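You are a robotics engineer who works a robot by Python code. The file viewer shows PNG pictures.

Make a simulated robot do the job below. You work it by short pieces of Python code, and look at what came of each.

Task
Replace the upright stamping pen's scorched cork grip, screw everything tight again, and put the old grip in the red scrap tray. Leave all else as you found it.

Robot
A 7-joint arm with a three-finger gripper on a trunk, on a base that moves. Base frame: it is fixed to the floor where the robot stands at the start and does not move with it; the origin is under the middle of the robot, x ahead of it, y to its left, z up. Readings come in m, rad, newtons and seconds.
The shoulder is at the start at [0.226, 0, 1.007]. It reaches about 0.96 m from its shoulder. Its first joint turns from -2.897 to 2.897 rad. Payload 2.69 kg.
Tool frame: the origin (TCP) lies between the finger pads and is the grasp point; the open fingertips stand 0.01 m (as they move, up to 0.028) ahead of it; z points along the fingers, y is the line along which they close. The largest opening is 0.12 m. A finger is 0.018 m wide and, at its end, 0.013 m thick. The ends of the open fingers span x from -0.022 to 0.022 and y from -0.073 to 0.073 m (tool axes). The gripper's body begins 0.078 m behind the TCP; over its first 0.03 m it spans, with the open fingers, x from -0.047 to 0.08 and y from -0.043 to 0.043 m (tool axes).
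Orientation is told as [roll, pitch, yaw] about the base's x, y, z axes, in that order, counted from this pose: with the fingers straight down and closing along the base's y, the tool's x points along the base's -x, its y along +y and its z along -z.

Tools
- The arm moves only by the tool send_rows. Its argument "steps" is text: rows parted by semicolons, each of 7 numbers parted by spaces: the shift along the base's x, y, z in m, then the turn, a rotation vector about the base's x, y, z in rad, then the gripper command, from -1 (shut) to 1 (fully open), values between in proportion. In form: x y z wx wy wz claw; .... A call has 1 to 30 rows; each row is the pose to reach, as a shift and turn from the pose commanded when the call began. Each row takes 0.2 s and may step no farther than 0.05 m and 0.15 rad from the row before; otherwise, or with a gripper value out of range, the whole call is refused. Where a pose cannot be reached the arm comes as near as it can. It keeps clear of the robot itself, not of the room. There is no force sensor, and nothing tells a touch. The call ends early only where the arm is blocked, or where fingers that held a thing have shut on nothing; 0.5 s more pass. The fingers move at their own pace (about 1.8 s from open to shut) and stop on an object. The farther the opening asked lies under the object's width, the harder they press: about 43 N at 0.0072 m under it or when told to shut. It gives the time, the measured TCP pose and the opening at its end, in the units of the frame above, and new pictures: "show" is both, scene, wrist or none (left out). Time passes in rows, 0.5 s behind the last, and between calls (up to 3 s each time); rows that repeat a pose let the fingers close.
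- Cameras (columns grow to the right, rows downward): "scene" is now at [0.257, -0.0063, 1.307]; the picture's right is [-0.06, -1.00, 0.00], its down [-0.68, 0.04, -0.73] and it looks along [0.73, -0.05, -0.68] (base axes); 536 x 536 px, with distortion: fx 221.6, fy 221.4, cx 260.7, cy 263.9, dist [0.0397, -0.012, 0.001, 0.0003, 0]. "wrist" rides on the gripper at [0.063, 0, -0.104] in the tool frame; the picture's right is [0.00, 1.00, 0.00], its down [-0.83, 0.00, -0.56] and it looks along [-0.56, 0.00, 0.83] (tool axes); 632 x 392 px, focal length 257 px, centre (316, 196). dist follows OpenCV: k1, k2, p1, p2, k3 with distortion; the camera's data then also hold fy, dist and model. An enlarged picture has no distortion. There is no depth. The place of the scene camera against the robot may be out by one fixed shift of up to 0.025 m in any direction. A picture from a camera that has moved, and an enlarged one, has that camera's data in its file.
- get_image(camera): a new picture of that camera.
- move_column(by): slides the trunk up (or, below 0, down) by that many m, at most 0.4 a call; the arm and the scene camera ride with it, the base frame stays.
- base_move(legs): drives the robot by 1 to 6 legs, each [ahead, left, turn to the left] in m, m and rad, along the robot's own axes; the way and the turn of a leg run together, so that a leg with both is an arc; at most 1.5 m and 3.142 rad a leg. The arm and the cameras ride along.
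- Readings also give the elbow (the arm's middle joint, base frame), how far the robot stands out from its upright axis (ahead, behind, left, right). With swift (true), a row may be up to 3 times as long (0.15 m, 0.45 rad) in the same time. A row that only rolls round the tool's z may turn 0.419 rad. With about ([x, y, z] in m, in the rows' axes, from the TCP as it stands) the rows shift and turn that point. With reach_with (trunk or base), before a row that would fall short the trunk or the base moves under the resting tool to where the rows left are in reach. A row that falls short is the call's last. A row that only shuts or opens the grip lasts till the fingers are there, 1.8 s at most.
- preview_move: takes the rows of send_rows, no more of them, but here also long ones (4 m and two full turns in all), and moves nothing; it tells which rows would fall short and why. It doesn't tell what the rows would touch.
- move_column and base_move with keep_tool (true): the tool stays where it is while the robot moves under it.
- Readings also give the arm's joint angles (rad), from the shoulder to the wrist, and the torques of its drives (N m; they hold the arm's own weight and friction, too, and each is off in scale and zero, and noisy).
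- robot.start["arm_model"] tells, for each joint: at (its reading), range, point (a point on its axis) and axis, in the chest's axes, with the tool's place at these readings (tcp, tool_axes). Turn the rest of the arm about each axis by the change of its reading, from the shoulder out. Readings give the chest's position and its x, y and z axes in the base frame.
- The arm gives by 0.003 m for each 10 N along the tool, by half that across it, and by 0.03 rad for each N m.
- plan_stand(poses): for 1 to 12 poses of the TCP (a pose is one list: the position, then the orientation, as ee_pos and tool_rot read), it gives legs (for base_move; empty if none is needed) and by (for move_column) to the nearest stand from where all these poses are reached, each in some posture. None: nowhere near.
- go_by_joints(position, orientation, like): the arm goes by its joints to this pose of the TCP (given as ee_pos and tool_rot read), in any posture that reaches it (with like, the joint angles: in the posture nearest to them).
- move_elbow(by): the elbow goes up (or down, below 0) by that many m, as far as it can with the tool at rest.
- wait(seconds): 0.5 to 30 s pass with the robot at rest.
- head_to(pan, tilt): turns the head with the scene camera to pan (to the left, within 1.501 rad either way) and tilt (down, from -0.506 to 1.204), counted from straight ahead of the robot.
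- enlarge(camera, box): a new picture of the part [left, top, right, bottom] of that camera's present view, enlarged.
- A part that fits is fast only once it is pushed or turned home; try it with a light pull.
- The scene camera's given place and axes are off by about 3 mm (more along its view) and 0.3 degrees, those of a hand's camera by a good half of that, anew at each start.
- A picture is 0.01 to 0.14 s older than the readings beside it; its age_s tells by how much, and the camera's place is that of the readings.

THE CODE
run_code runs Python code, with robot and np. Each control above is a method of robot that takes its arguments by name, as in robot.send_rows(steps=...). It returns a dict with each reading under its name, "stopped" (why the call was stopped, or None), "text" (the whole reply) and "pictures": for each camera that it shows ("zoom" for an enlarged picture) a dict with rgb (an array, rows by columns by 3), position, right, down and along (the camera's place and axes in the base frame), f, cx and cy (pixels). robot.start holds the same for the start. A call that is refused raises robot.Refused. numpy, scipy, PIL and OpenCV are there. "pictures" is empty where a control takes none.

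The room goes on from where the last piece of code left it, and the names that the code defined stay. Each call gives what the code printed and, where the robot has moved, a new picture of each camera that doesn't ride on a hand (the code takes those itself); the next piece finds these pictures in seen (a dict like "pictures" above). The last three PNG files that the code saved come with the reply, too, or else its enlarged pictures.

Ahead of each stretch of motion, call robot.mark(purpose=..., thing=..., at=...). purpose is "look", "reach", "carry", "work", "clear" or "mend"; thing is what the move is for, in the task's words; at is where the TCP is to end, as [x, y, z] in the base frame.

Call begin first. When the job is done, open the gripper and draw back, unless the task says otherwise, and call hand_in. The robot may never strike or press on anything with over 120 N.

Request:
begin()

```text
The code runs in /workdir/runs/start0.
time: 0.0
ee_pos: [0.5424, 0.1891, 1.0262]
tool_rot: [0.0, 0.0, 0.0]
width: 0.1199
joint angles: [0.579, 1.939, -1.072, 2.002, -1.012, 1.829, -1.55]
joint torques: [-0.46, 13.03, 8.48, -4.51, 0.01, -0.01, -0.06]
elbow: [0.5195, -0.1561, 1.1491]
trunk travel left (down, up): [-0.584, 0.029]
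robot x, y, heading: [-0.0007, -0.0, 0.001]
stands out: [0.609, 0.306, 0.306, 0.306]
chest position: [0.1263, 0.0, 1.0067]
chest axes: [[1.0, 0.0, 0.0], [0.0, 1.0, 0.0], [0.0, 0.0, 1.0]]
head pan, tilt: [-0.061, 0.75]
at 0 s; pictures: scene
```

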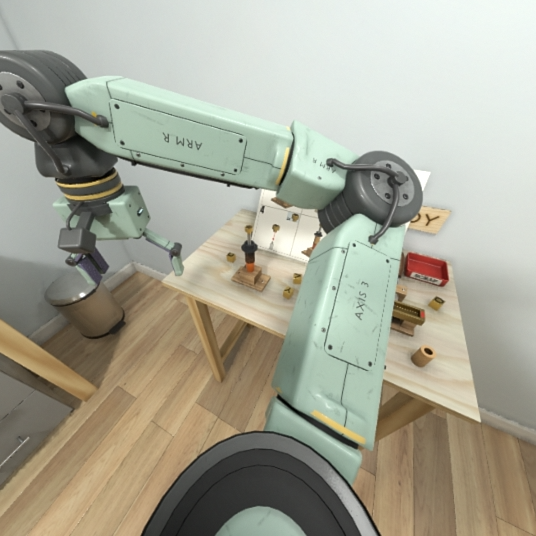

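```python
from PIL import Image
import json
print({k:v for k,v in robot.start.items() if k not in ('pictures',)})
def sv(p,name): Image.fromarray(p['rgb']).save(name)
r=robot.enlarge(camera='scene',box=[200,170,340,310]); sv(r['pictures']['zoom'],'a.png')
print({k:v for k,v in r['pictures']['zoom'].items() if k!='rgb'}, r['pictures']['zoom']['rgb'].shape)
r=robot.enlarge(camera='scene',box=[340,230,480,370]); sv(r['pictures']['zoom'],'b.png')
r=robot.get_image(camera='wrist'); sv(r['pictures']['wrist'],'c.png')
```

```text
{'stopped': None, 'text': 'time: 0.0\nee_pos: [0.5424, 0.1891, 1.0262]\ntool_rot: [0.0, 0.0, 0.0]\nwidth: 0.1199\njoint angles: [0.579, 1.939, -1.072, 2.002, -1.012, 1.829, -1.55]\njoint torques: [-0.46, 13.03, 8.48, -4.51, 0.01, -0.01, -0.06]\nelbow: [0.5195, -0.1561, 1.1491]\ntrunk travel left (down, up): [-0.584, 0.029]\nrobot x, y, heading: [-0.0007, -0.0, 0.001]\nstands out: [0.609, 0.306, 0.306, 0.306]\nchest position: [0.1263, 0.0, 1.0067]\nchest axes: [[1.0, 0.0, 0.0], [0.0, 1.0, 0.0], [0.0, 0.0, 1.0]]\nhead pan, tilt: [-0.061, 0.75]', 'time': 0.0, 'ee_pos': [0.5424, 0.1891, 1.0262], 'tool_rot': [0.0, 0.0, 0.0], 'width': 0.1199, 'joint angles': [0.579, 1.939, -1.072, 2.002, -1.012, 1.829, -1.55], 'joint torques': [-0.46, 13.03, 8.48, -4.51, 0.01, -0.01, -0.06], 'elbow': [0.5195, -0.1561, 1.1491], 'trunk travel left (down, up)': [-0.584, 0.029], 'robot x, y, heading': [-0.0007, -0.0, 0.001], 'stands out': [0.609, 0.306, 0.306, 0.306], 'chest position': [0.1263, 0.0, 1.0067], 'chest axes': [[1.0, 0.0, 0.0], [0.0, 1.0, 0.0], [0.0, 0.0, 1.0]], 'head pan, tilt': [-0.061, 0.75], 'arm_model': {'at': [0.5791, 1.93819, -1.07181, 2.00119, -1.01212, 1.82911, -1.5502], 'range': [[-2.86234, 2.86234], [-1.15192, 2.16421], [-2.56563, 2.56563], [0.03491, 2.56563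], [-2.86234, 2.86234], [-2.00713, 2.00713], [-3.00197, 3.00197]], 'point': [[0.1, 0.0, 0.1], [0.1, 0.0, 0.0], [0.1844, -0.0552, 0.0388], [0.3931, -0.1546, 0.1451], [0.4208, -0.0475, 0.1926], [0.4159, 0.1891, 0.2553], [0.416, 0.1892, 0.1853]], 'axis': [[0.0, 0.0, -1.0], [-0.5473, -0.8369, 0.0], [0.7811, -0.5108, 0.3592], [-0.5259, -0.2279, 0.8195], [-0.0198, 0.9665, 0.256], [-0.9998, -0.0204, -0.0005], [0.0004, 0.0006, -1.0]], 'slides': [False, False, False, False, False, False, False], 'tcp': [0.416, 0.1893, 0.0199], 'tool_axes': [[-1.0, 0.0001, -0.0004], [0.0001, 1.0, 0.0006], [0.0004, 0.0006, -1.0]]}}
{'position': array([ 0.257 , -0.0063,  1.307 ]), 'right': array([-0.0618, -0.9981,  0.    ]), 'down': array([-0.6801,  0.0421, -0.7319]), 'along': array([ 0.7305, -0.0452, -0.6814]), 'f': 851.2, 'cx': 232.6, 'cy': 359.0, 'age_s': 0.029} (536, 536, 3)
at 0 s; pictures: a.png, b.png, c.png
```

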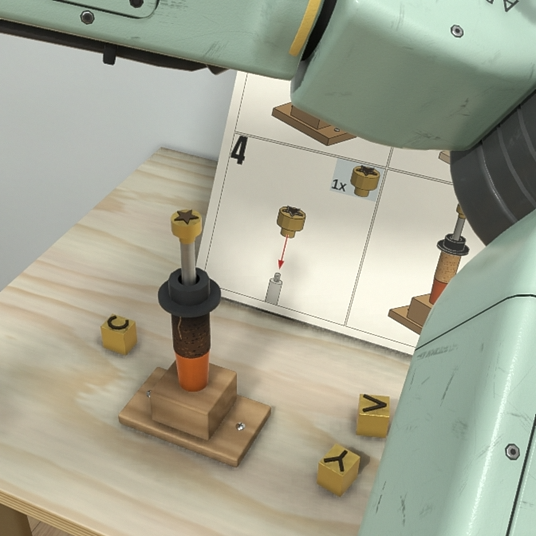

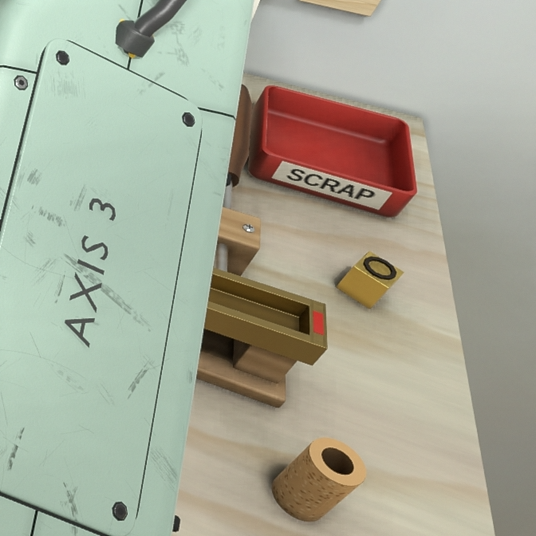

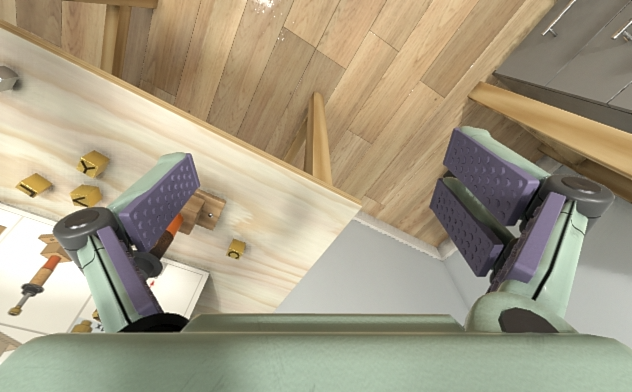

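```python
import cv2
from scipy.spatial.transform import Rotation as Rot
def ray(p,u,v):
    if 'dist' in p and p['dist'] is not None:
        K=np.array([[p['f'],0,p['cx']],[0,p.get('fy',p['f']),p['cy']],[0,0,1.]])
        x,y=cv2.undistortPoints(np.array([[[u,v]]],float),K,np.array(p['dist'],float))[0,0]
    else:
        x=(u-p['cx'])/p['f']; y=(v-p['cy'])/p['f']
    d=np.array(p['along'])+x*np.array(p['right'])+y*np.array(p['down'])
    return np.array(p['position'],float), d/np.linalg.norm(d)
def tri(*obs):
    A=np.zeros((3,3));b=np.zeros(3);rs=[]
    for p,u,v in obs:
        o,d=ray(p,u,v);M=np.eye(3)-np.outer(d,d);A+=M;b+=M@o;rs.append((o,M))
    X=np.linalg.solve(A,b)
    return X,[float(np.linalg.norm(M@(X-o))) for o,M in rs]
def onz(p,u,v,z):
    o,d=ray(p,u,v);return o+d*(z-o[2])/d[2]
def proj(p,X):
    v=np.array(X,float)-np.array(p['position']);c=np.array([v@p['right'],v@p['down'],v@p['along']])
    if 'dist' in p and p['dist'] is not None:
        K=np.array([[p['f'],0,p['cx']],[0,p.get('fy',p['f']),p['cy']],[0,0,1.]])
        return cv2.projectPoints(c[None],np.zeros(3),np.zeros(3),K,np.array(p['dist'],float))[0][0,0]
    return np.array([p['cx']+p['f']*c[0]/c[2],p['cy']+p['f']*c[1]/c[2]])
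np.set_printoptions(precision=4,suppress=True)
S0=robot.get_image(camera='scene')['pictures']['scene']; W0=robot.get_image(camera='wrist')['pictures']['wrist']
print({k:v for k,v in S0.items() if k!='rgb'});print({k:v for k,v in W0.items() if k!='rgb'})
print(tri((S0,163,281),(W0,362,206)))
print(tri((S0,230.5,255),(W0,234,253)))
Z0=robot.enlarge(camera='scene',box=[210,210,300,300])['pictures']['zoom']; sv(Z0,'a.png')
Z1=robot.enlarge(camera='wrist',box=[0,130,280,350])['pictures']['zoom']; sv(Z1,'b.png')
Z2=robot.enlarge(camera='scene',box=[250,180,340,270])['pictures']['zoom']; sv(Z2,'c.png')
```

```text
{'position': array([ 0.257 , -0.0063,  1.307 ]), 'right': array([-0.0618, -0.9981,  0.    ]), 'down': array([-0.6801,  0.0421, -0.7319]), 'along': array([ 0.7305, -0.0452, -0.6814]), 'f': 221.6, 'cx': 260.7, 'cy': 263.9, 'fy': 221.4, 'dist': array([ 0.0397, -0.012 ,  0.001 ,  0.0003,  0.    ]), 'model': 'radial', 'age_s': 0.029}
{'position': array([0.4798, 0.189 , 1.1312]), 'right': array([-0.0044,  1.    ,  0.0015]), 'down': array([0.8306, 0.0028, 0.5568]), 'along': array([ 0.5568,  0.0037, -0.8306]), 'f': 256.7, 'cx': 316.0, 'cy': 196.0, 'age_s': 0.024}
(array([0.7118, 0.2554, 0.8229]), [0.007459133637941635, 0.007459133637941583])
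(array([0.7922, 0.0574, 0.8428]), [0.006754606193678422, 0.006754606193678464])
at 0 s; pictures: a.png, b.png, c.png
```

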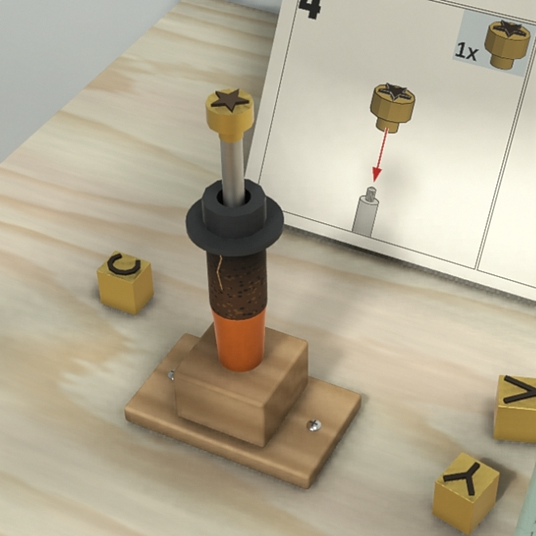

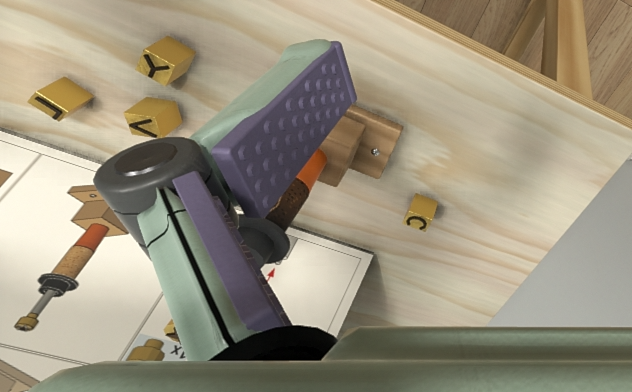

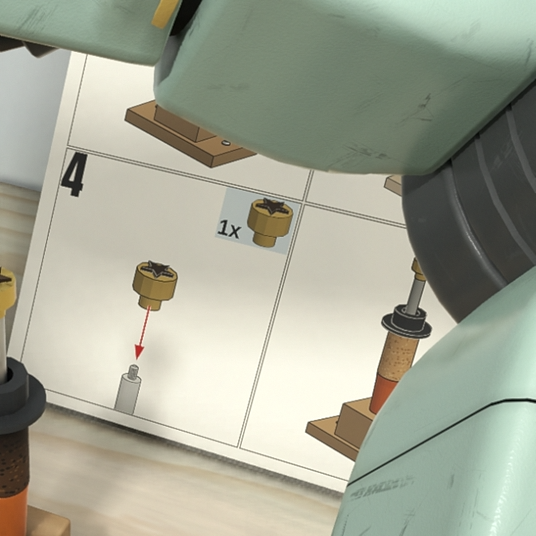

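```python
for n,(u,v) in dict(c1=(163,281),c2=(479,420),c3=(452,265),c4=(242,209),pen=(251,281),tray=(425,275),cork=(420,360),sheetL=(253,247),sheetM=(305,263)).items():
    print(n,onz(S0,u,v,0.815))
AM=robot.start['arm_model']
def fk(q,chest=(0.1263,0,1.0067),axes=np.eye(3)):
    R=np.eye(3);t=np.zeros(3);pts=[]
    for i in range(7):
        p=np.array(AM['point'][i]);a=np.array(AM['axis'][i]);a=a/np.linalg.norm(a)
        pts.append(R@p+t)
        Ri=Rot.from_rotvec(a*(q[i]-AM['at'][i])).as_matrix()
        t=R@(p-Ri@p)+t;R=R@Ri
    pts.append(R@np.array(AM['tcp'])+t)
    A=np.array(axes).T
    return np.array(pts)@A.T+np.array(chest), A@R@np.array(AM['tool_axes']).T
P,Rr=fk(AM['at']);print(P,Rr)
S=P[1];W=P[5];E=P[3];ax=(W-S)/np.linalg.norm(W-S)
for th in np.arange(-1,1.01,0.2):
    E2=S+Rot.from_rotvec(ax*th).apply(E-S)
    print(round(th,1),E2,proj(S0,E2),proj(S0,(E2+S)/2),proj(S0,(E2+W)/2))
```

```text
c1 [0.7278 0.2572 0.815 ]
c2 [ 0.344  -0.4097  0.815 ]
c3 [ 0.7426 -0.6441  0.815 ]
c4 [1.1461 0.0217 0.815 ]
pen [ 0.7109 -0.0052  0.815 ]
tray [ 0.7046 -0.5344  0.815 ]
cork [ 0.4549 -0.3679  0.815 ]
sheetL [ 0.8741 -0.0171  0.815 ]
sheetM [ 0.7799 -0.1837  0.815 ]
[[ 0.2263  0.      1.1067]
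 [ 0.2263  0.      1.0067]
 [ 0.3107 -0.0552  1.0455]
 [ 0.5194 -0.1546  1.1518]
 [ 0.5471 -0.0475  1.1993]
 [ 0.5422  0.1891  1.262 ]
 [ 0.5423  0.1892  1.192 ]
 [ 0.5423  0.1893  1.0266]] [[-1.      0.0001  0.0004]
 [ 0.0001  1.      0.0006]
 [-0.0004  0.0006 -1.    ]]
-1.0 [ 0.3316 -0.0945  1.3396] [365.1285 168.7365] [342.8822 432.8746] [150.5464  67.154 ]
-0.8 [ 0.3713 -0.1254  1.3135] [558.7305  31.7988] [351.7446 393.8553] [188.3437  91.6206]
-0.6 [ 0.4115 -0.1476  1.2802] [479.2522 112.5444] [350.1768 369.1449] [211.0833 114.7647]
-0.4 [ 0.4506 -0.1601  1.241 ] [426.7142 158.8183] [342.6879 354.1519] [223.104  135.6649]
-0.2 [ 0.487  -0.1625  1.1977] [388.3547 189.278 ] [331.8953 345.7548] [227.652  154.2002]
-0.0 [ 0.5194 -0.1546  1.1518] [357.5854 211.7372] [319.266 341.916] [226.9632 170.5605]
0.2 [ 0.5464 -0.1368  1.1052] [331.2051 229.6878] [305.5926 341.3272] [222.5178 185.031 ]
0.4 [ 0.5669 -0.1097  1.0598] [307.4369 244.9274] [291.2757 343.1583] [215.2682 197.9012]
0.6 [ 0.5801 -0.0745  1.0174] [285.1539 258.5018] [276.4848 346.8953] [205.805  209.4295]
0.8 [ 0.5856 -0.0326  0.9796] [263.5406 271.0921] [261.249  352.2381] [194.4671 219.8329]
1.0 [0.583  0.0144 0.948 ] [241.9209 283.1961] [245.5056 359.0396] [181.4136 229.2855]
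at 0 s; pictures: none, as the robot has not moved
```

```python
robot.mark(purpose='look',thing='instruction sheet behind the stamping pen',at=[0.5424,0.1891,1.0262])
r=robot.move_elbow(by=0.11);print(r['text'])
S1=robot.get_image(camera='scene')['pictures']['scene']
Za=robot.enlarge(camera='scene',box=[245,140,385,280])['pictures']['zoom']; sv(Za,'a.png')
Zb=robot.enlarge(camera='scene',box=[240,240,360,360])['pictures']['zoom']; sv(Zb,'b.png')
```

```text
time: 0.9
ee_pos: [0.5425, 0.1891, 1.0263]
tool_rot: [-0.002, -0.002, 0.0]
width: 0.1199
joint angles: [0.696, 2.159, -1.175, 2.0, -0.878, 1.632, -1.695]
joint torques: [-0.08, 10.2, 7.7, -5.54, 0.05, -0.07, -0.1]
elbow: [0.4699, -0.1632, 1.2171]
out of reach, approached as far as the arm can: row 1
trunk travel left (down, up): [-0.584, 0.029]
robot x, y, heading: [-0.0007, -0.0, 0.001]
stands out: [0.589, 0.306, 0.306, 0.306]
chest position: [0.1261, 0.0, 1.0069]
chest axes: [[1.0, 0.0, 0.0002], [0.0, 1.0, 0.0], [-0.0002, 0.0, 1.0]]
head pan, tilt: [-0.061, 0.749]
at 1 s; pictures: scene, a.png, b.png
```

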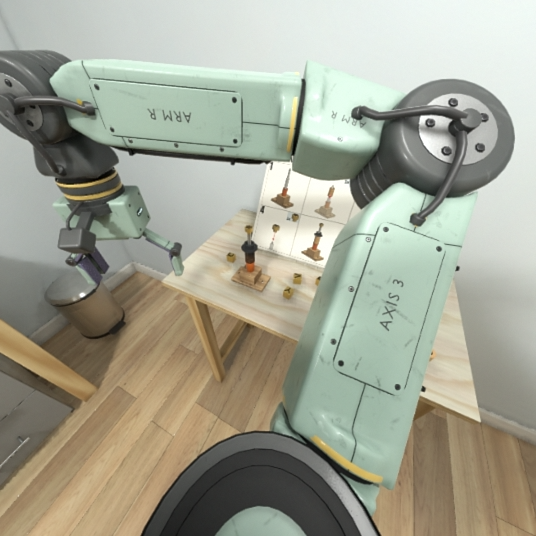

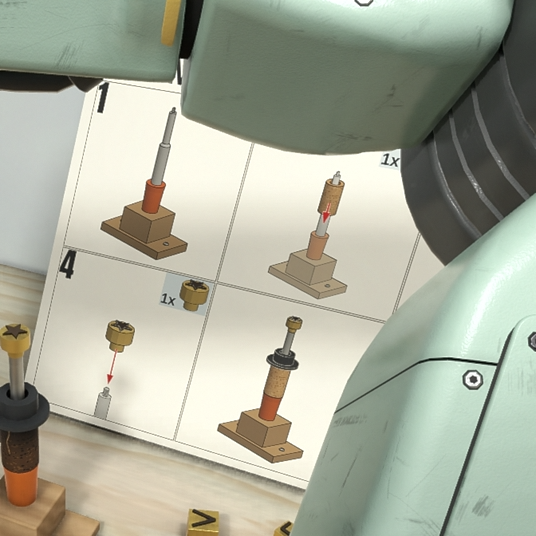

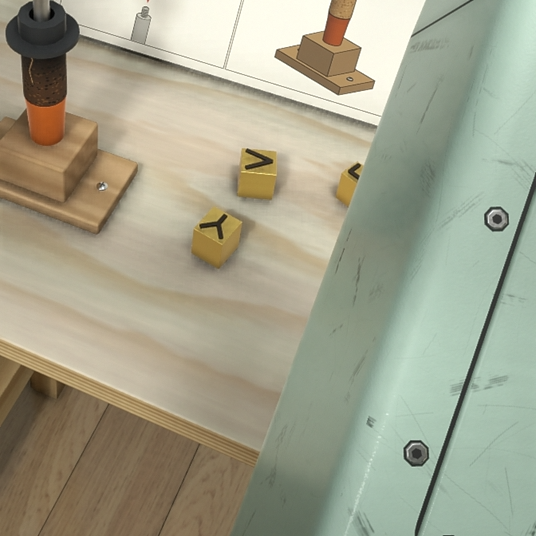

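```python
def zoom(cam,box):
    return robot.enlarge(camera=cam,box=[int(round(b)) for b in box])['pictures']['zoom']
Z=[zoom('scene',b) for b in ([260,160,312,212],[305,172,357,224],[255,205,305,255],[290,215,342,267])]
im=np.vstack([np.hstack([Z[0]['rgb'],Z[1]['rgb']]),np.hstack([Z[2]['rgb'],Z[3]['rgb']])]);Image.fromarray(im).save('a.png')
ZP=zoom('scene',[222,219,278,275]);
Image.fromarray(cv2.resize(ZP['rgb'],None,fx=2,fy=2,interpolation=cv2.INTER_CUBIC)).save('b.png')
print({k:v for k,v in ZP.items() if k!='rgb'})
ZW=zoom('wrist',[0,20,160,120]);sv(ZW,'c.png')
```

```text
{'position': array([ 0.2568, -0.0062,  1.3072]), 'right': array([-0.0618, -0.9981,  0.    ]), 'down': array([-0.6799,  0.0421, -0.7321]), 'along': array([ 0.7307, -0.0452, -0.6812]), 'f': 2121.3, 'cx': 370.1, 'cy': 429.8, 'age_s': 0.026}
at 1 s; pictures: a.png, b.png, c.png
```

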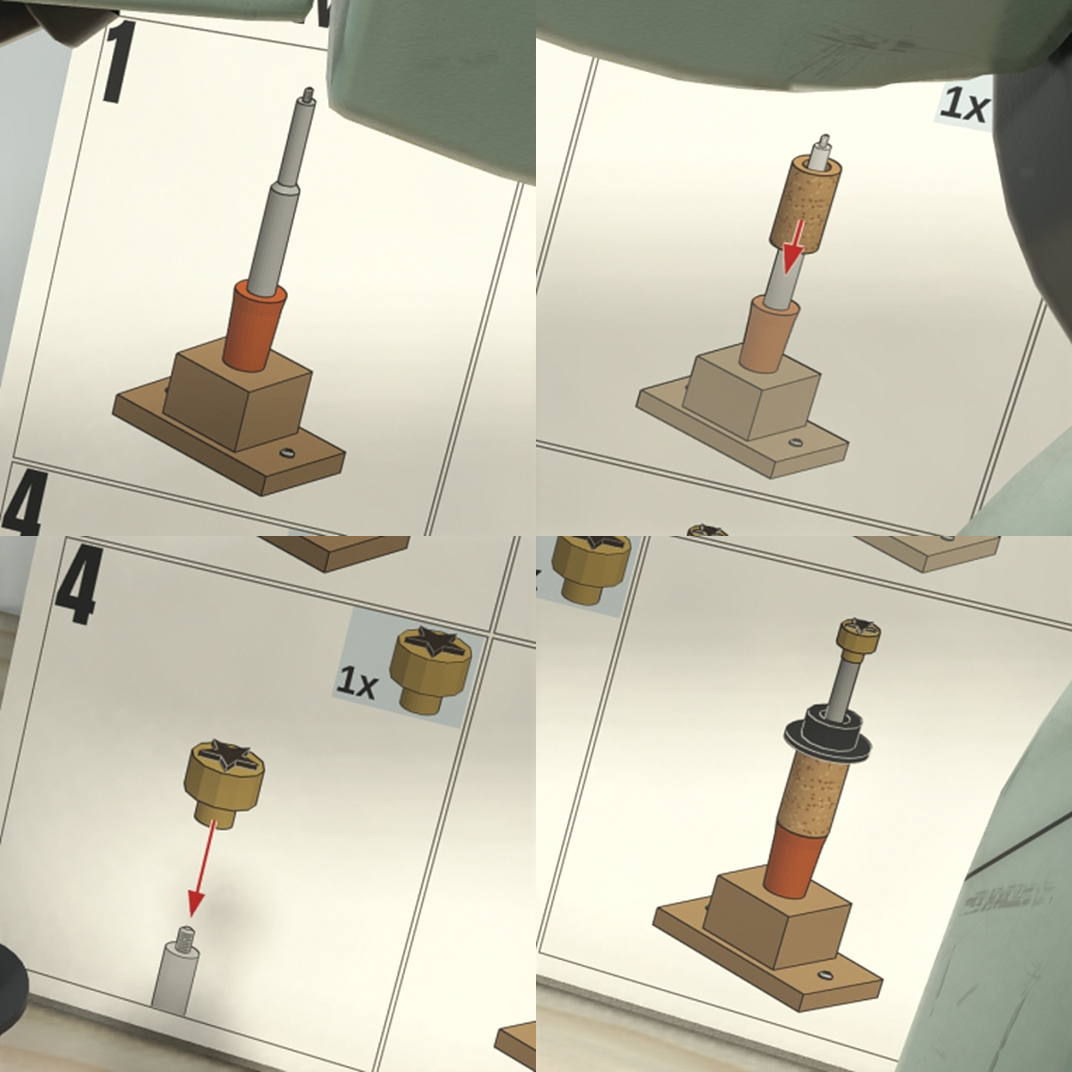

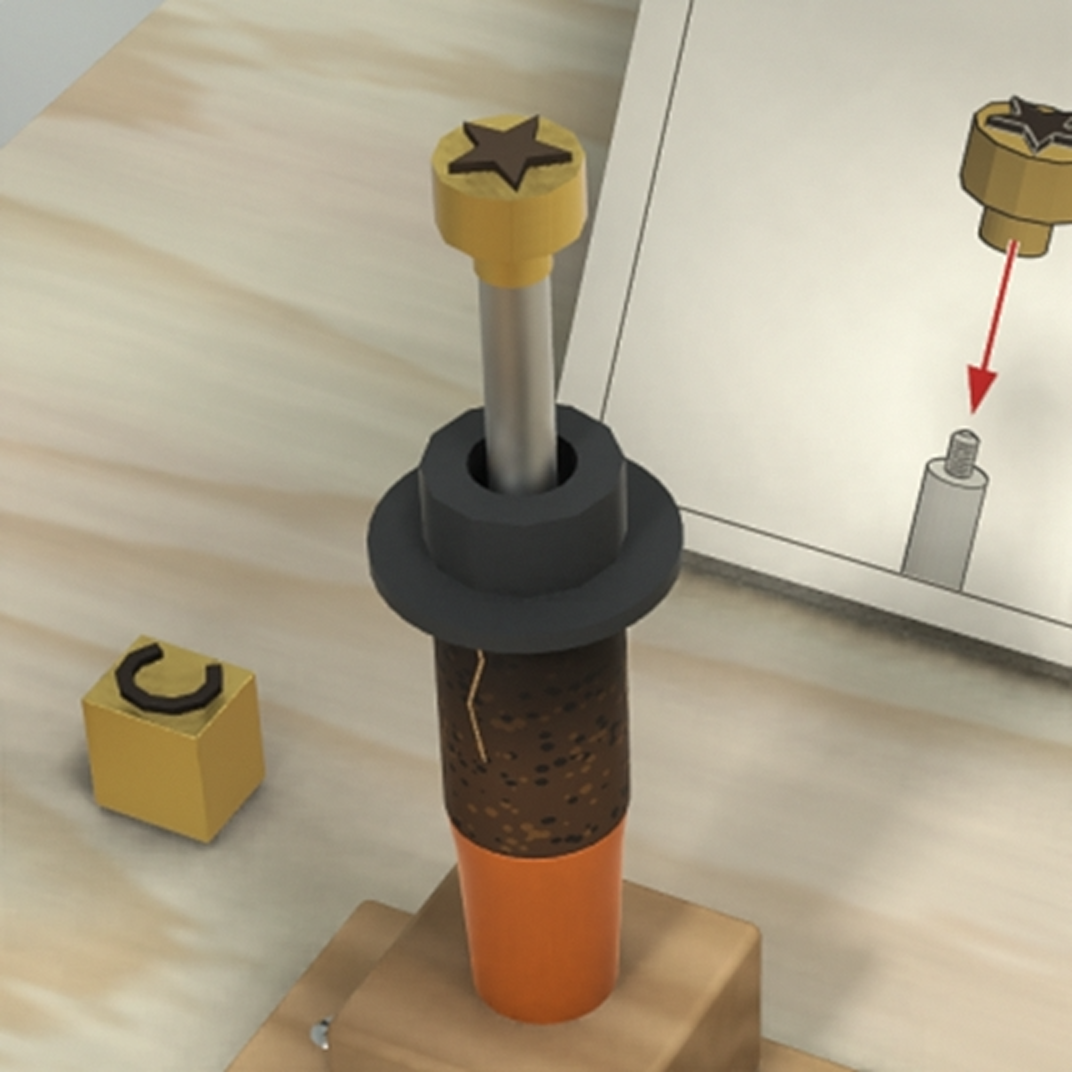

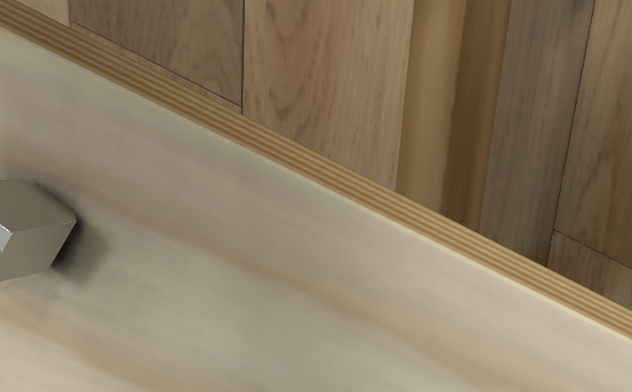

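```python
CMD=dict(p=np.array([0.5424,0.1891,1.0262]),yaw=0.0,g=1.0)
def G(w): return float(np.clip(w/0.06-1,-1,1))
LOG=[]
def rows_for(wps,vmax=0.04,wmax=0.145,ease=True):
    # wps: list of (pos,yaw,grip[,vmax]) absolute
    out=[];p=CMD['p'].copy();y=CMD['yaw']
    for w in wps:
        p2=np.array(w[0],float) if w[0] is not None else p; y2=w[1] if w[1] is not None else y; g=w[2]
        v=w[3] if len(w)>3 else vmax
        d=np.linalg.norm(p2-p)
        wm=(w[4] if len(w)>4 else (0.40 if d<1e-9 else wmax))
        n=max(1,int(np.ceil(max(d/v,abs(y2-y)/wm)-1e-9)))
        for i in range(1,n+1): out.append((p+(p2-p)*i/n,y+(y2-y)*i/n,g))
        p,y=p2,y2
    return out
def fmt(rows):
    return '; '.join('%.5f %.5f %.5f 0 0 %.5f %.4f'%(*(p-CMD['p']),y-CMD['yaw'],g) for p,y,g in rows)
def brief(r):
    print('t',r['time'],'pos',r['ee_pos'],'rot',r['tool_rot'],'w',r['width'],'\n q',r['joint angles'],'\n tq',r['joint torques'],'elbow',r['elbow'],'chest',r['chest position'],'stopped',r['stopped'])
    extra=[l for l in r['text'].split('\n') if l.split(':')[0] not in r]
    if extra: print(extra)
def send(rows,**kw):
    global R_
    while rows:
        part,rows=rows[:30],rows[30:]
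        r=robot.send_rows(steps=fmt(part),**kw);R_=r
        CMD['p'],CMD['yaw'],CMD['g']=part[-1][0].copy(),part[-1][1],part[-1][2]
        LOG.append((dict(CMD),r));print('cmd',CMD['p'],round(CMD['yaw'],3),round((CMD['yaw']+np.pi)%(2*np.pi)-np.pi,3));brief(r)
        if r['stopped'] or 'out of reach' in r['text']: raise RuntimeError('short')
    return r
def go(wps,**kw): return send(rows_for(wps),**kw)
def prev(wps):
    print(robot.preview_move(steps=fmt([(np.array(w[0],float),w[1],w[2]) for w in wps]))['text'])
prev([([0.62,0.08,1.05],-1.0,1),([0.69,0.01,1.04],-2.5,1),([0.715,0,1.0],-3.8,1),([0.715,0,0.96],-3.8,1)])
robot.mark(purpose='reach',thing='star head of the stamping pen',at=[0.715,0.0,0.975])
r=go([([0.62,0.08,1.05],-1.0,1)])
def wrist(): 
    r=robot.get_image(camera='wrist');return r['pictures']['wrist']
W1=wrist();Image.fromarray(cv2.resize(W1['rgb'][::-1,::-1],None,fx=2,fy=2,interpolation=cv2.INTER_CUBIC)).save('a.png')
```

```text
every row is in reach
cmd [0.62 0.08 1.05] -1.0 -1.0
t 2.8 pos [0.6198, 0.0802, 1.0503] rot [0.0, -0.002, -1.003] w 0.1199 
 q [0.883, 2.042, -1.138, 1.848, -0.984, 1.808, -0.997] 
 tq [-0.75, 13.67, 8.47, -4.8, -0.1, 0.06, -0.09] elbow [0.4511, -0.2209, 1.1835] chest [0.1262, 0.0, 1.0062] stopped None
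at 3 s; pictures: scene, a.png
```

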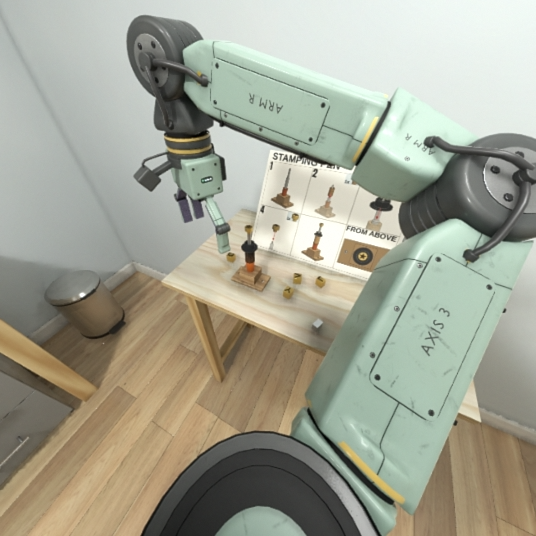

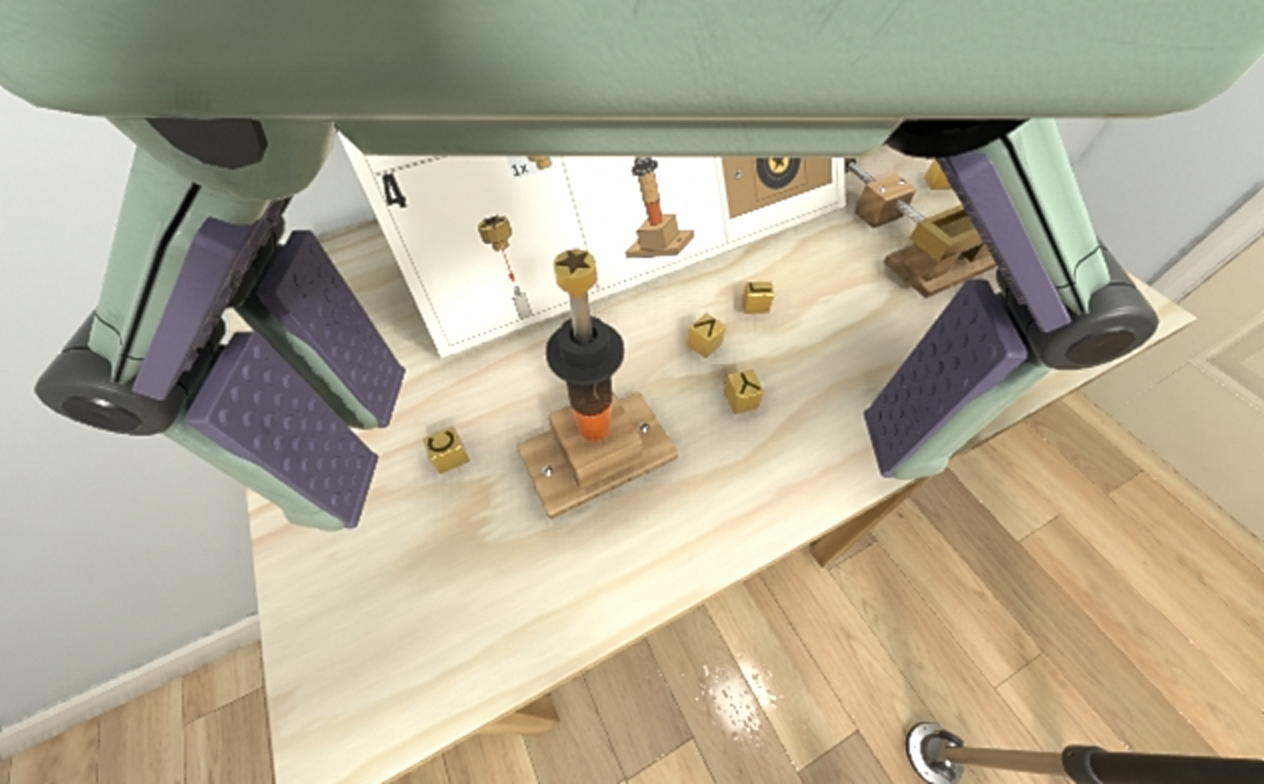

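```python
S2=robot.get_image(camera='scene')['pictures']['scene']
Z=[zoom('scene',b) for b in ([260,140,410,290],[355,185,410,240],[335,220,400,285],[295,300,345,350])]
im=np.vstack([np.hstack([Z[0]['rgb'],Z[1]['rgb']]),np.hstack([Z[2]['rgb'],Z[3]['rgb']])]);Image.fromarray(im).save('a.png')
def sv2(p,name,k=2): Image.fromarray(cv2.resize(p['rgb'],None,fx=k,fy=k,interpolation=cv2.INTER_CUBIC)).save(name)
ZW1=zoom('wrist',[290,205,396,271]);sv2(ZW1,'b.png')
ZW1b=zoom('wrist',[240,125,430,243]);sv2(ZW1b,'c.png')
ZP2=zoom('scene',[210,210,300,300])
```

```text
at 3 s; pictures: a.png, b.png, c.png
```

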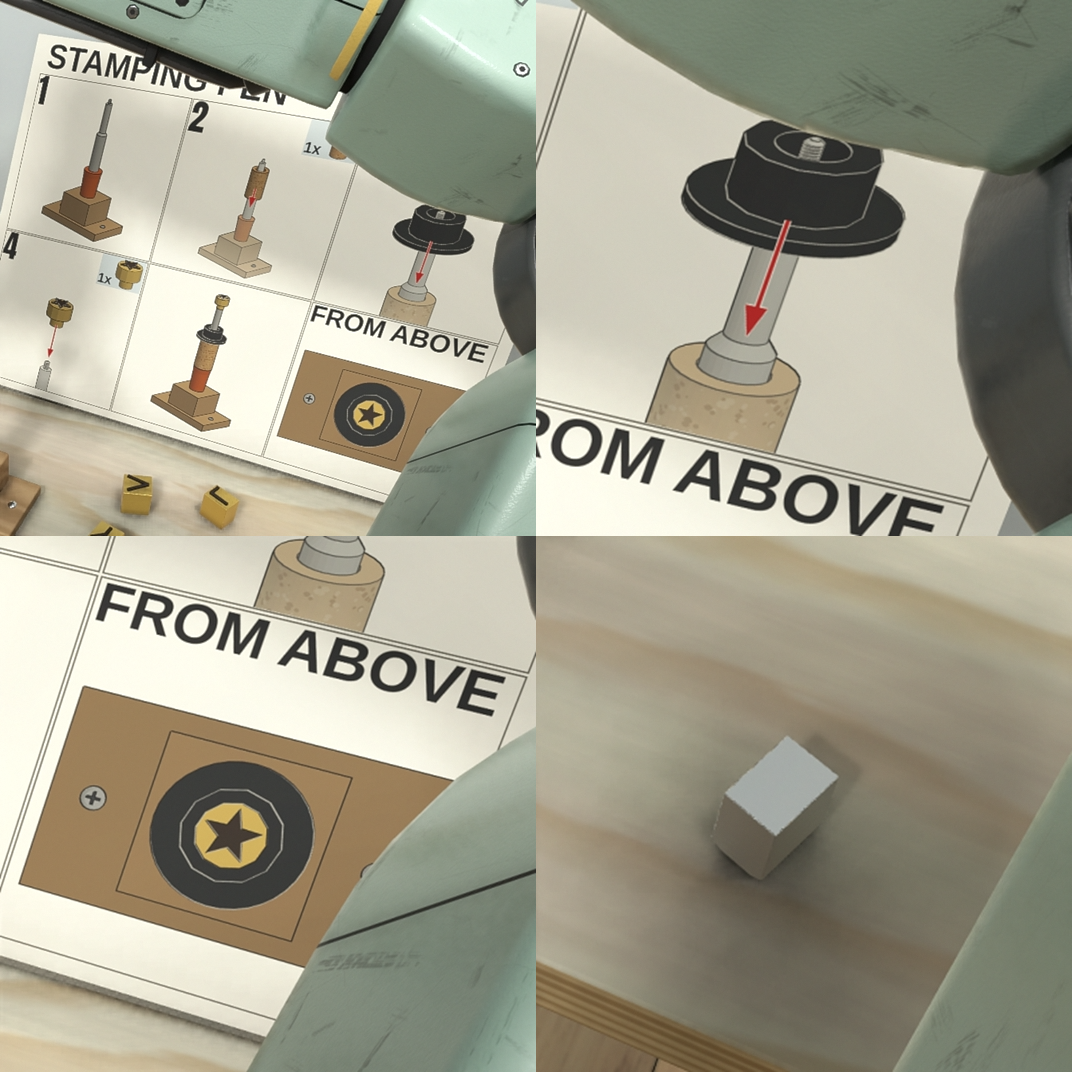

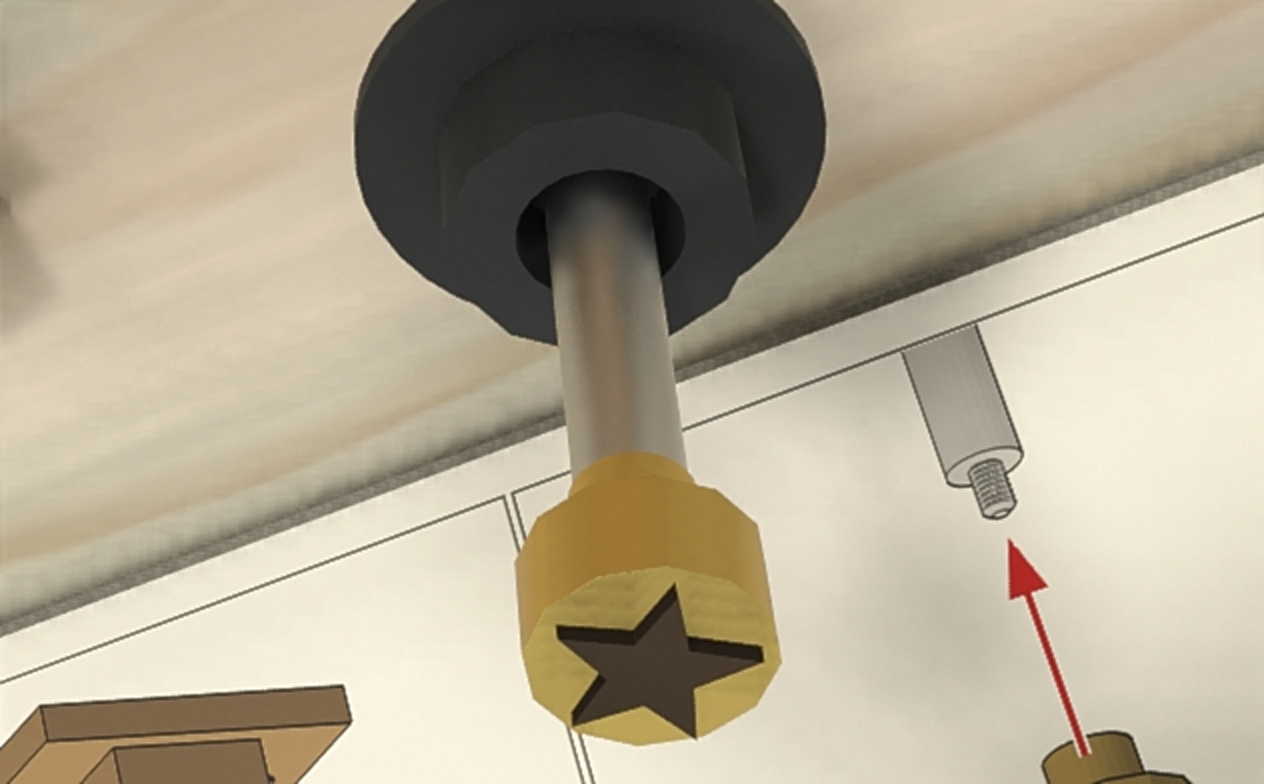

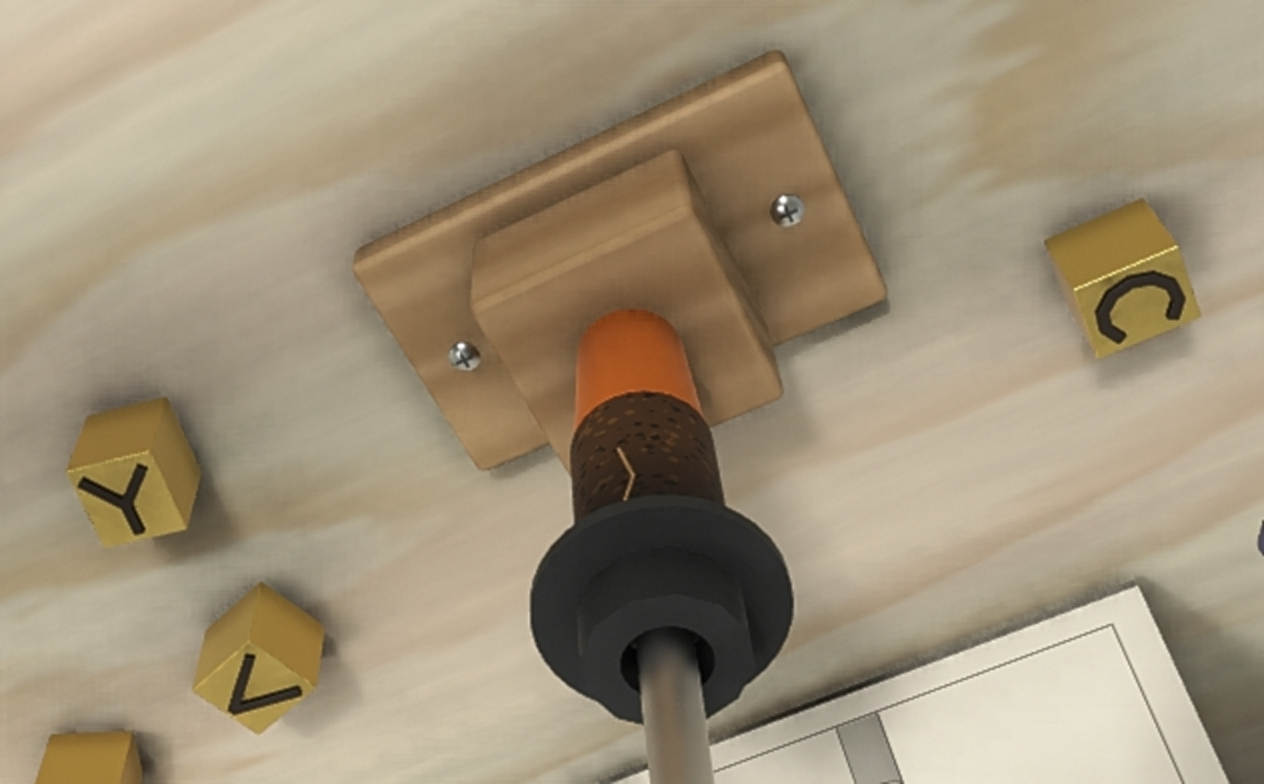

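```python
print('star',tri((ZP,507.8/2,147.6/2),(ZW1,653/2,673/2)))
print('collar hole',tri((ZP,522/2,462/2),(ZW1,601/2,234/2)))
print('screwR',tri((Z0,314,425),(ZW1b,464/2,357/2)))
print('Y',tri((Z0,467,477),(ZW1b,126/2,501/2),),tri((Z1,153,68),(ZW1b,126/2,501/2)))
print('screwL',tri((Z1,375.5,152),(ZW1b,787/2,212/2)))
print('table corner',tri((S0,163,281),(W0,362,206)))
print('sheet corner',tri((Z1,373,254),(ZW1b,1138/2,586/2)))
print({k:v for k,v in ZW1.items() if k!='rgb'})
```

```text
star (array([ 0.7055, -0.0021,  1.0051]), [0.00627673832929214, 0.006276738329292331])
collar hole (array([ 0.7043, -0.0013,  0.9569]), [0.00635787701692223, 0.0063578770169223095])
screwR (array([ 0.6842, -0.0344,  0.8335]), [0.006290674027132976, 0.00629067402713307])
Y (array([ 0.6369, -0.1008,  0.8456]), [0.006148955274650939, 0.006148955274650883]) (array([ 0.6332, -0.0992,  0.8413]), [0.0017033866153547675, 0.0017033866153548887])
screwL (array([0.7197, 0.0339, 0.8272]), [0.0015274844285580154, 0.001527484428558075])
table corner (array([0.7118, 0.2554, 0.8229]), [0.007459133637941635, 0.007459133637941583])
sheet corner (array([ 0.8591, -0.0019,  0.8193]), [0.0022148486810386384, 0.0022148486810385625])
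{'position': array([0.5863, 0.1332, 1.1559]), 'right': array([0.8395, 0.5433, 0.0004]), 'down': array([ 0.4507, -0.6967,  0.5581]), 'along': array([ 0.3035, -0.4683, -0.8298]), 'f': 1524.5, 'cx': 155.6, 'cy': -53.5, 'age_s': 0.04}
at 3 s; pictures: none, as the robot has not moved
```

```python
robot.mark(purpose='reach',thing='star head of the stamping pen',at=[0.702,0.0,1.005])
r=go([([0.675,0.025,1.05],-2.5,1)])
W2=wrist();sv2(W2,'a.png')
def wzoom(X,half=53,W=None):
    W=W or wrist();u,v=proj(W,X);h=half*392/632
    u=np.clip(u,half,632-half);v=np.clip(v,h,392-h)
    return zoom('wrist',[u-half,v-h,u+half,v+h])
ZW2=wzoom([0.701,-0.001,0.985],60,W2);sv2(ZW2,'b.png')
ZW2b=wzoom([0.701,-0.01,0.84],120,W2);sv2(ZW2b,'c.png')
```

```text
cmd [0.675 0.025 1.05 ] -2.5 -2.5
t 5.4 pos [0.6753, 0.0252, 1.0509] rot [-0.005, 0.0, -2.504] w 0.1199 
 q [0.923, 2.04, -1.223, 1.691, -1.04, 1.82, 0.284] 
 tq [-0.27, 15.39, 9.26, -4.27, -0.03, 0.1, -0.11] elbow [0.4428, -0.2305, 1.1784] chest [0.1263, 0.0, 1.0063] stopped None
at 5 s; pictures: scene, a.png, b.png, c.png
```

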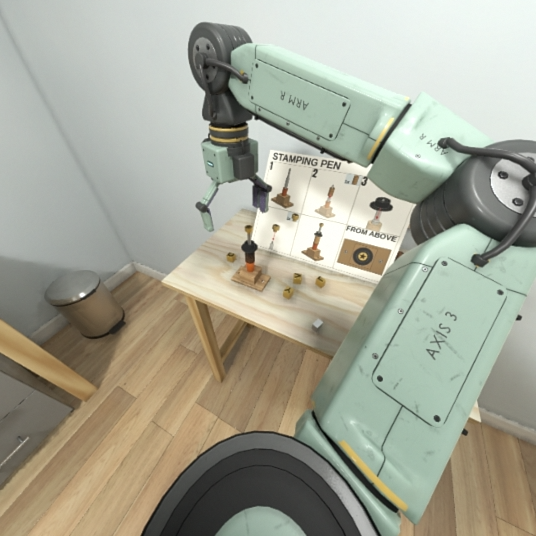

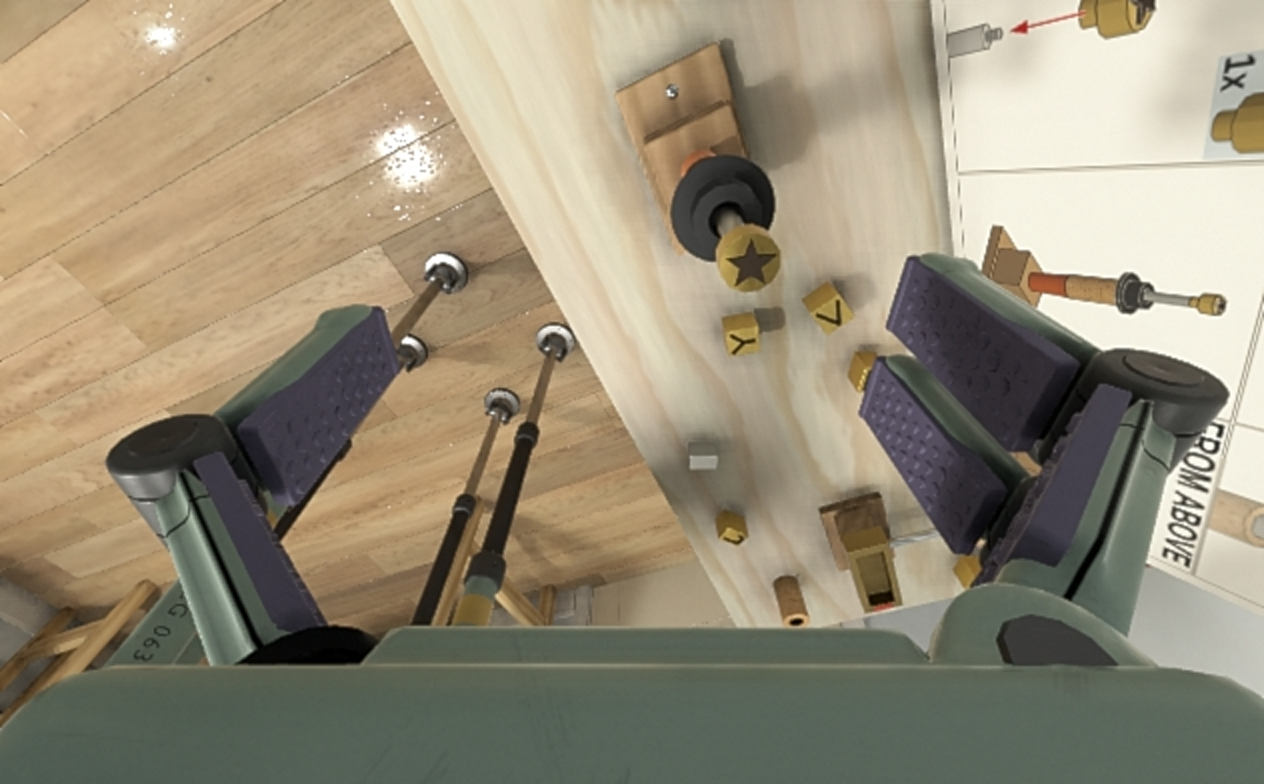

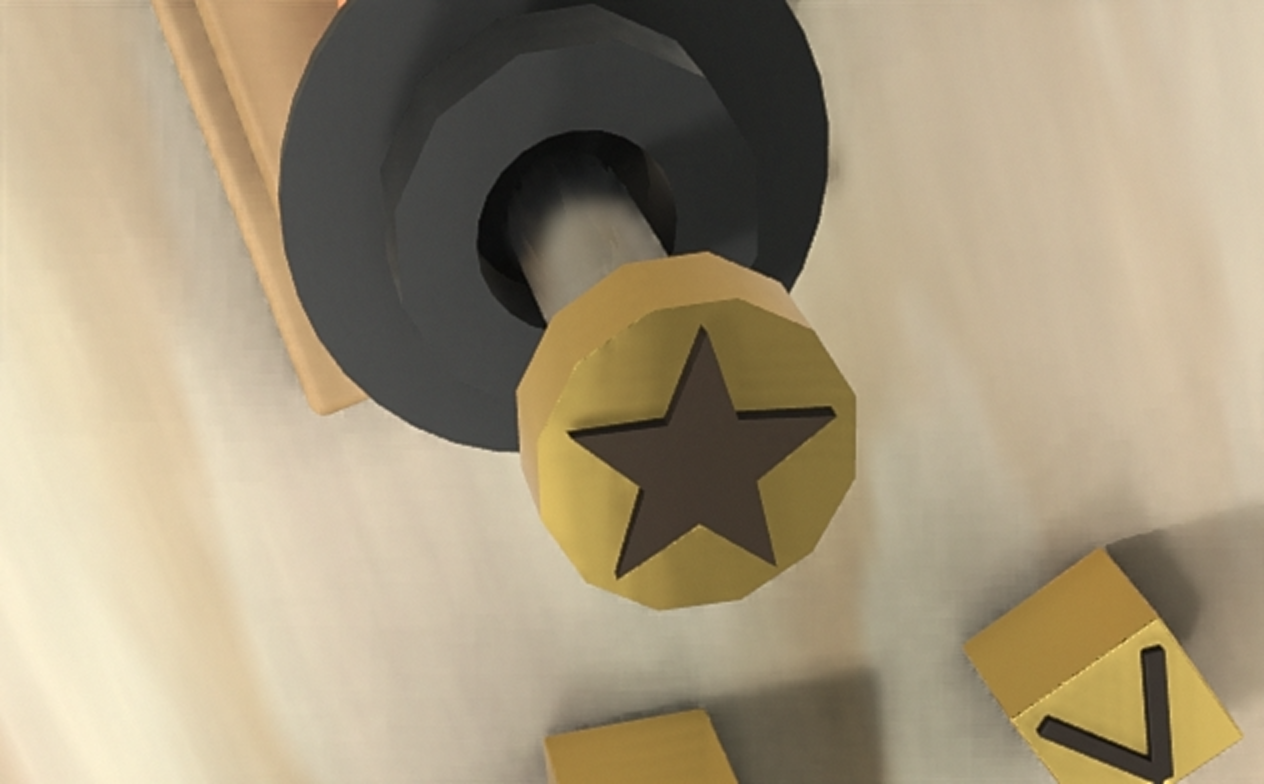

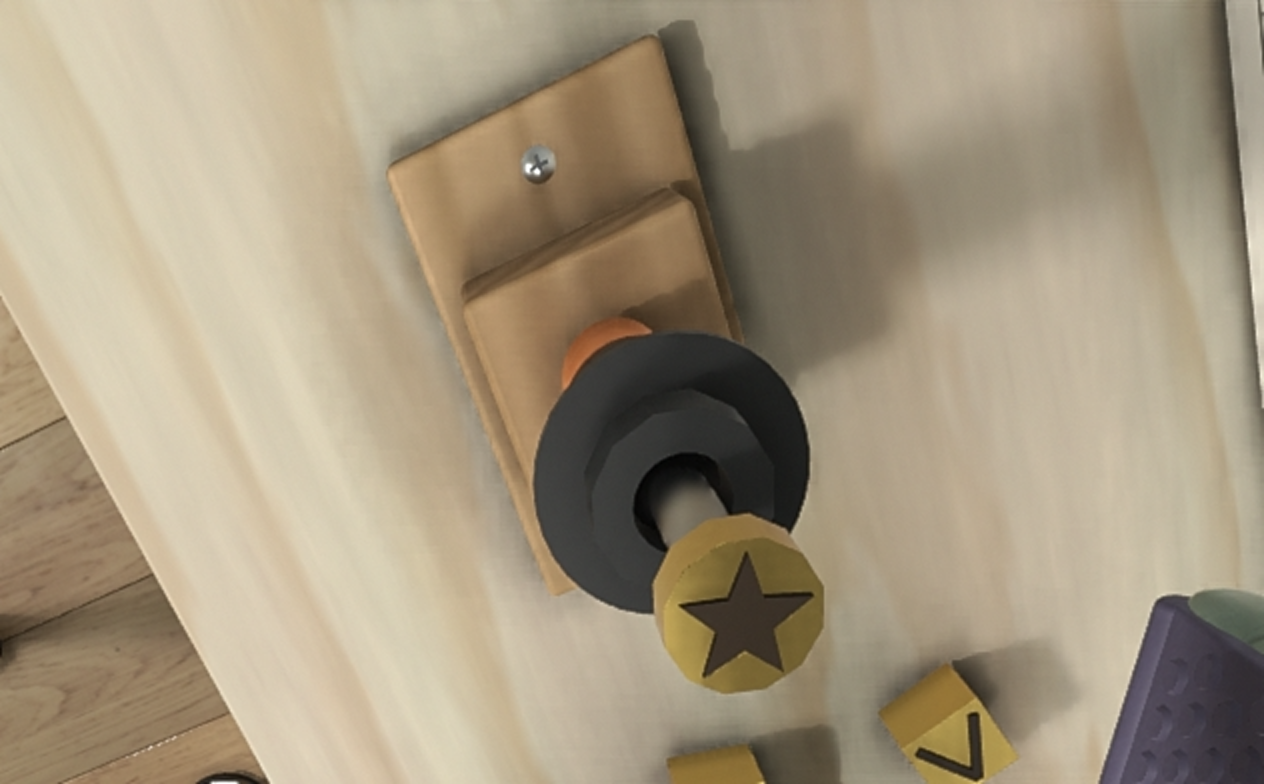

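```python
st2=np.array([(704,332),(837,415),(777,567),(617,579),(571,437)])
print(st2.mean(0))
print('star',tri((ZW2,*(st2.mean(0)/2)),(ZW1,653/2,673/2)))
print('collar hole',tri((ZW2,577/2,230/2),(ZW1,601/2,234/2)))
print('screwL',tri((Z1,375.5,152),(ZW1b,787/2,212/2),(ZW2b,539/2,164/2)))
ZW2c=zoom('wrist',[320,210,500,322]);sv2(ZW2c,'a.png')
ZS3=zoom('scene',[335,165,415,245]);sv2(ZS3,'b.png')
ZS3b=zoom('scene',[185,170,285,270]);sv2(ZS3b,'c.png')
```

```text
[701.2 466. ]
star (array([ 0.7026, -0.0009,  0.9999]), [0.0009407411393856667, 0.0009407411393856023])
collar hole (array([ 0.7028, -0.0009,  0.9494]), [0.0009589148780811249, 0.0009589148780811841])
screwL (array([0.7218, 0.0325, 0.8238]), [0.0016184071015501458, 0.001681110587389535, 0.0003229222902999962])
at 5 s; pictures: a.png, b.png, c.png
```

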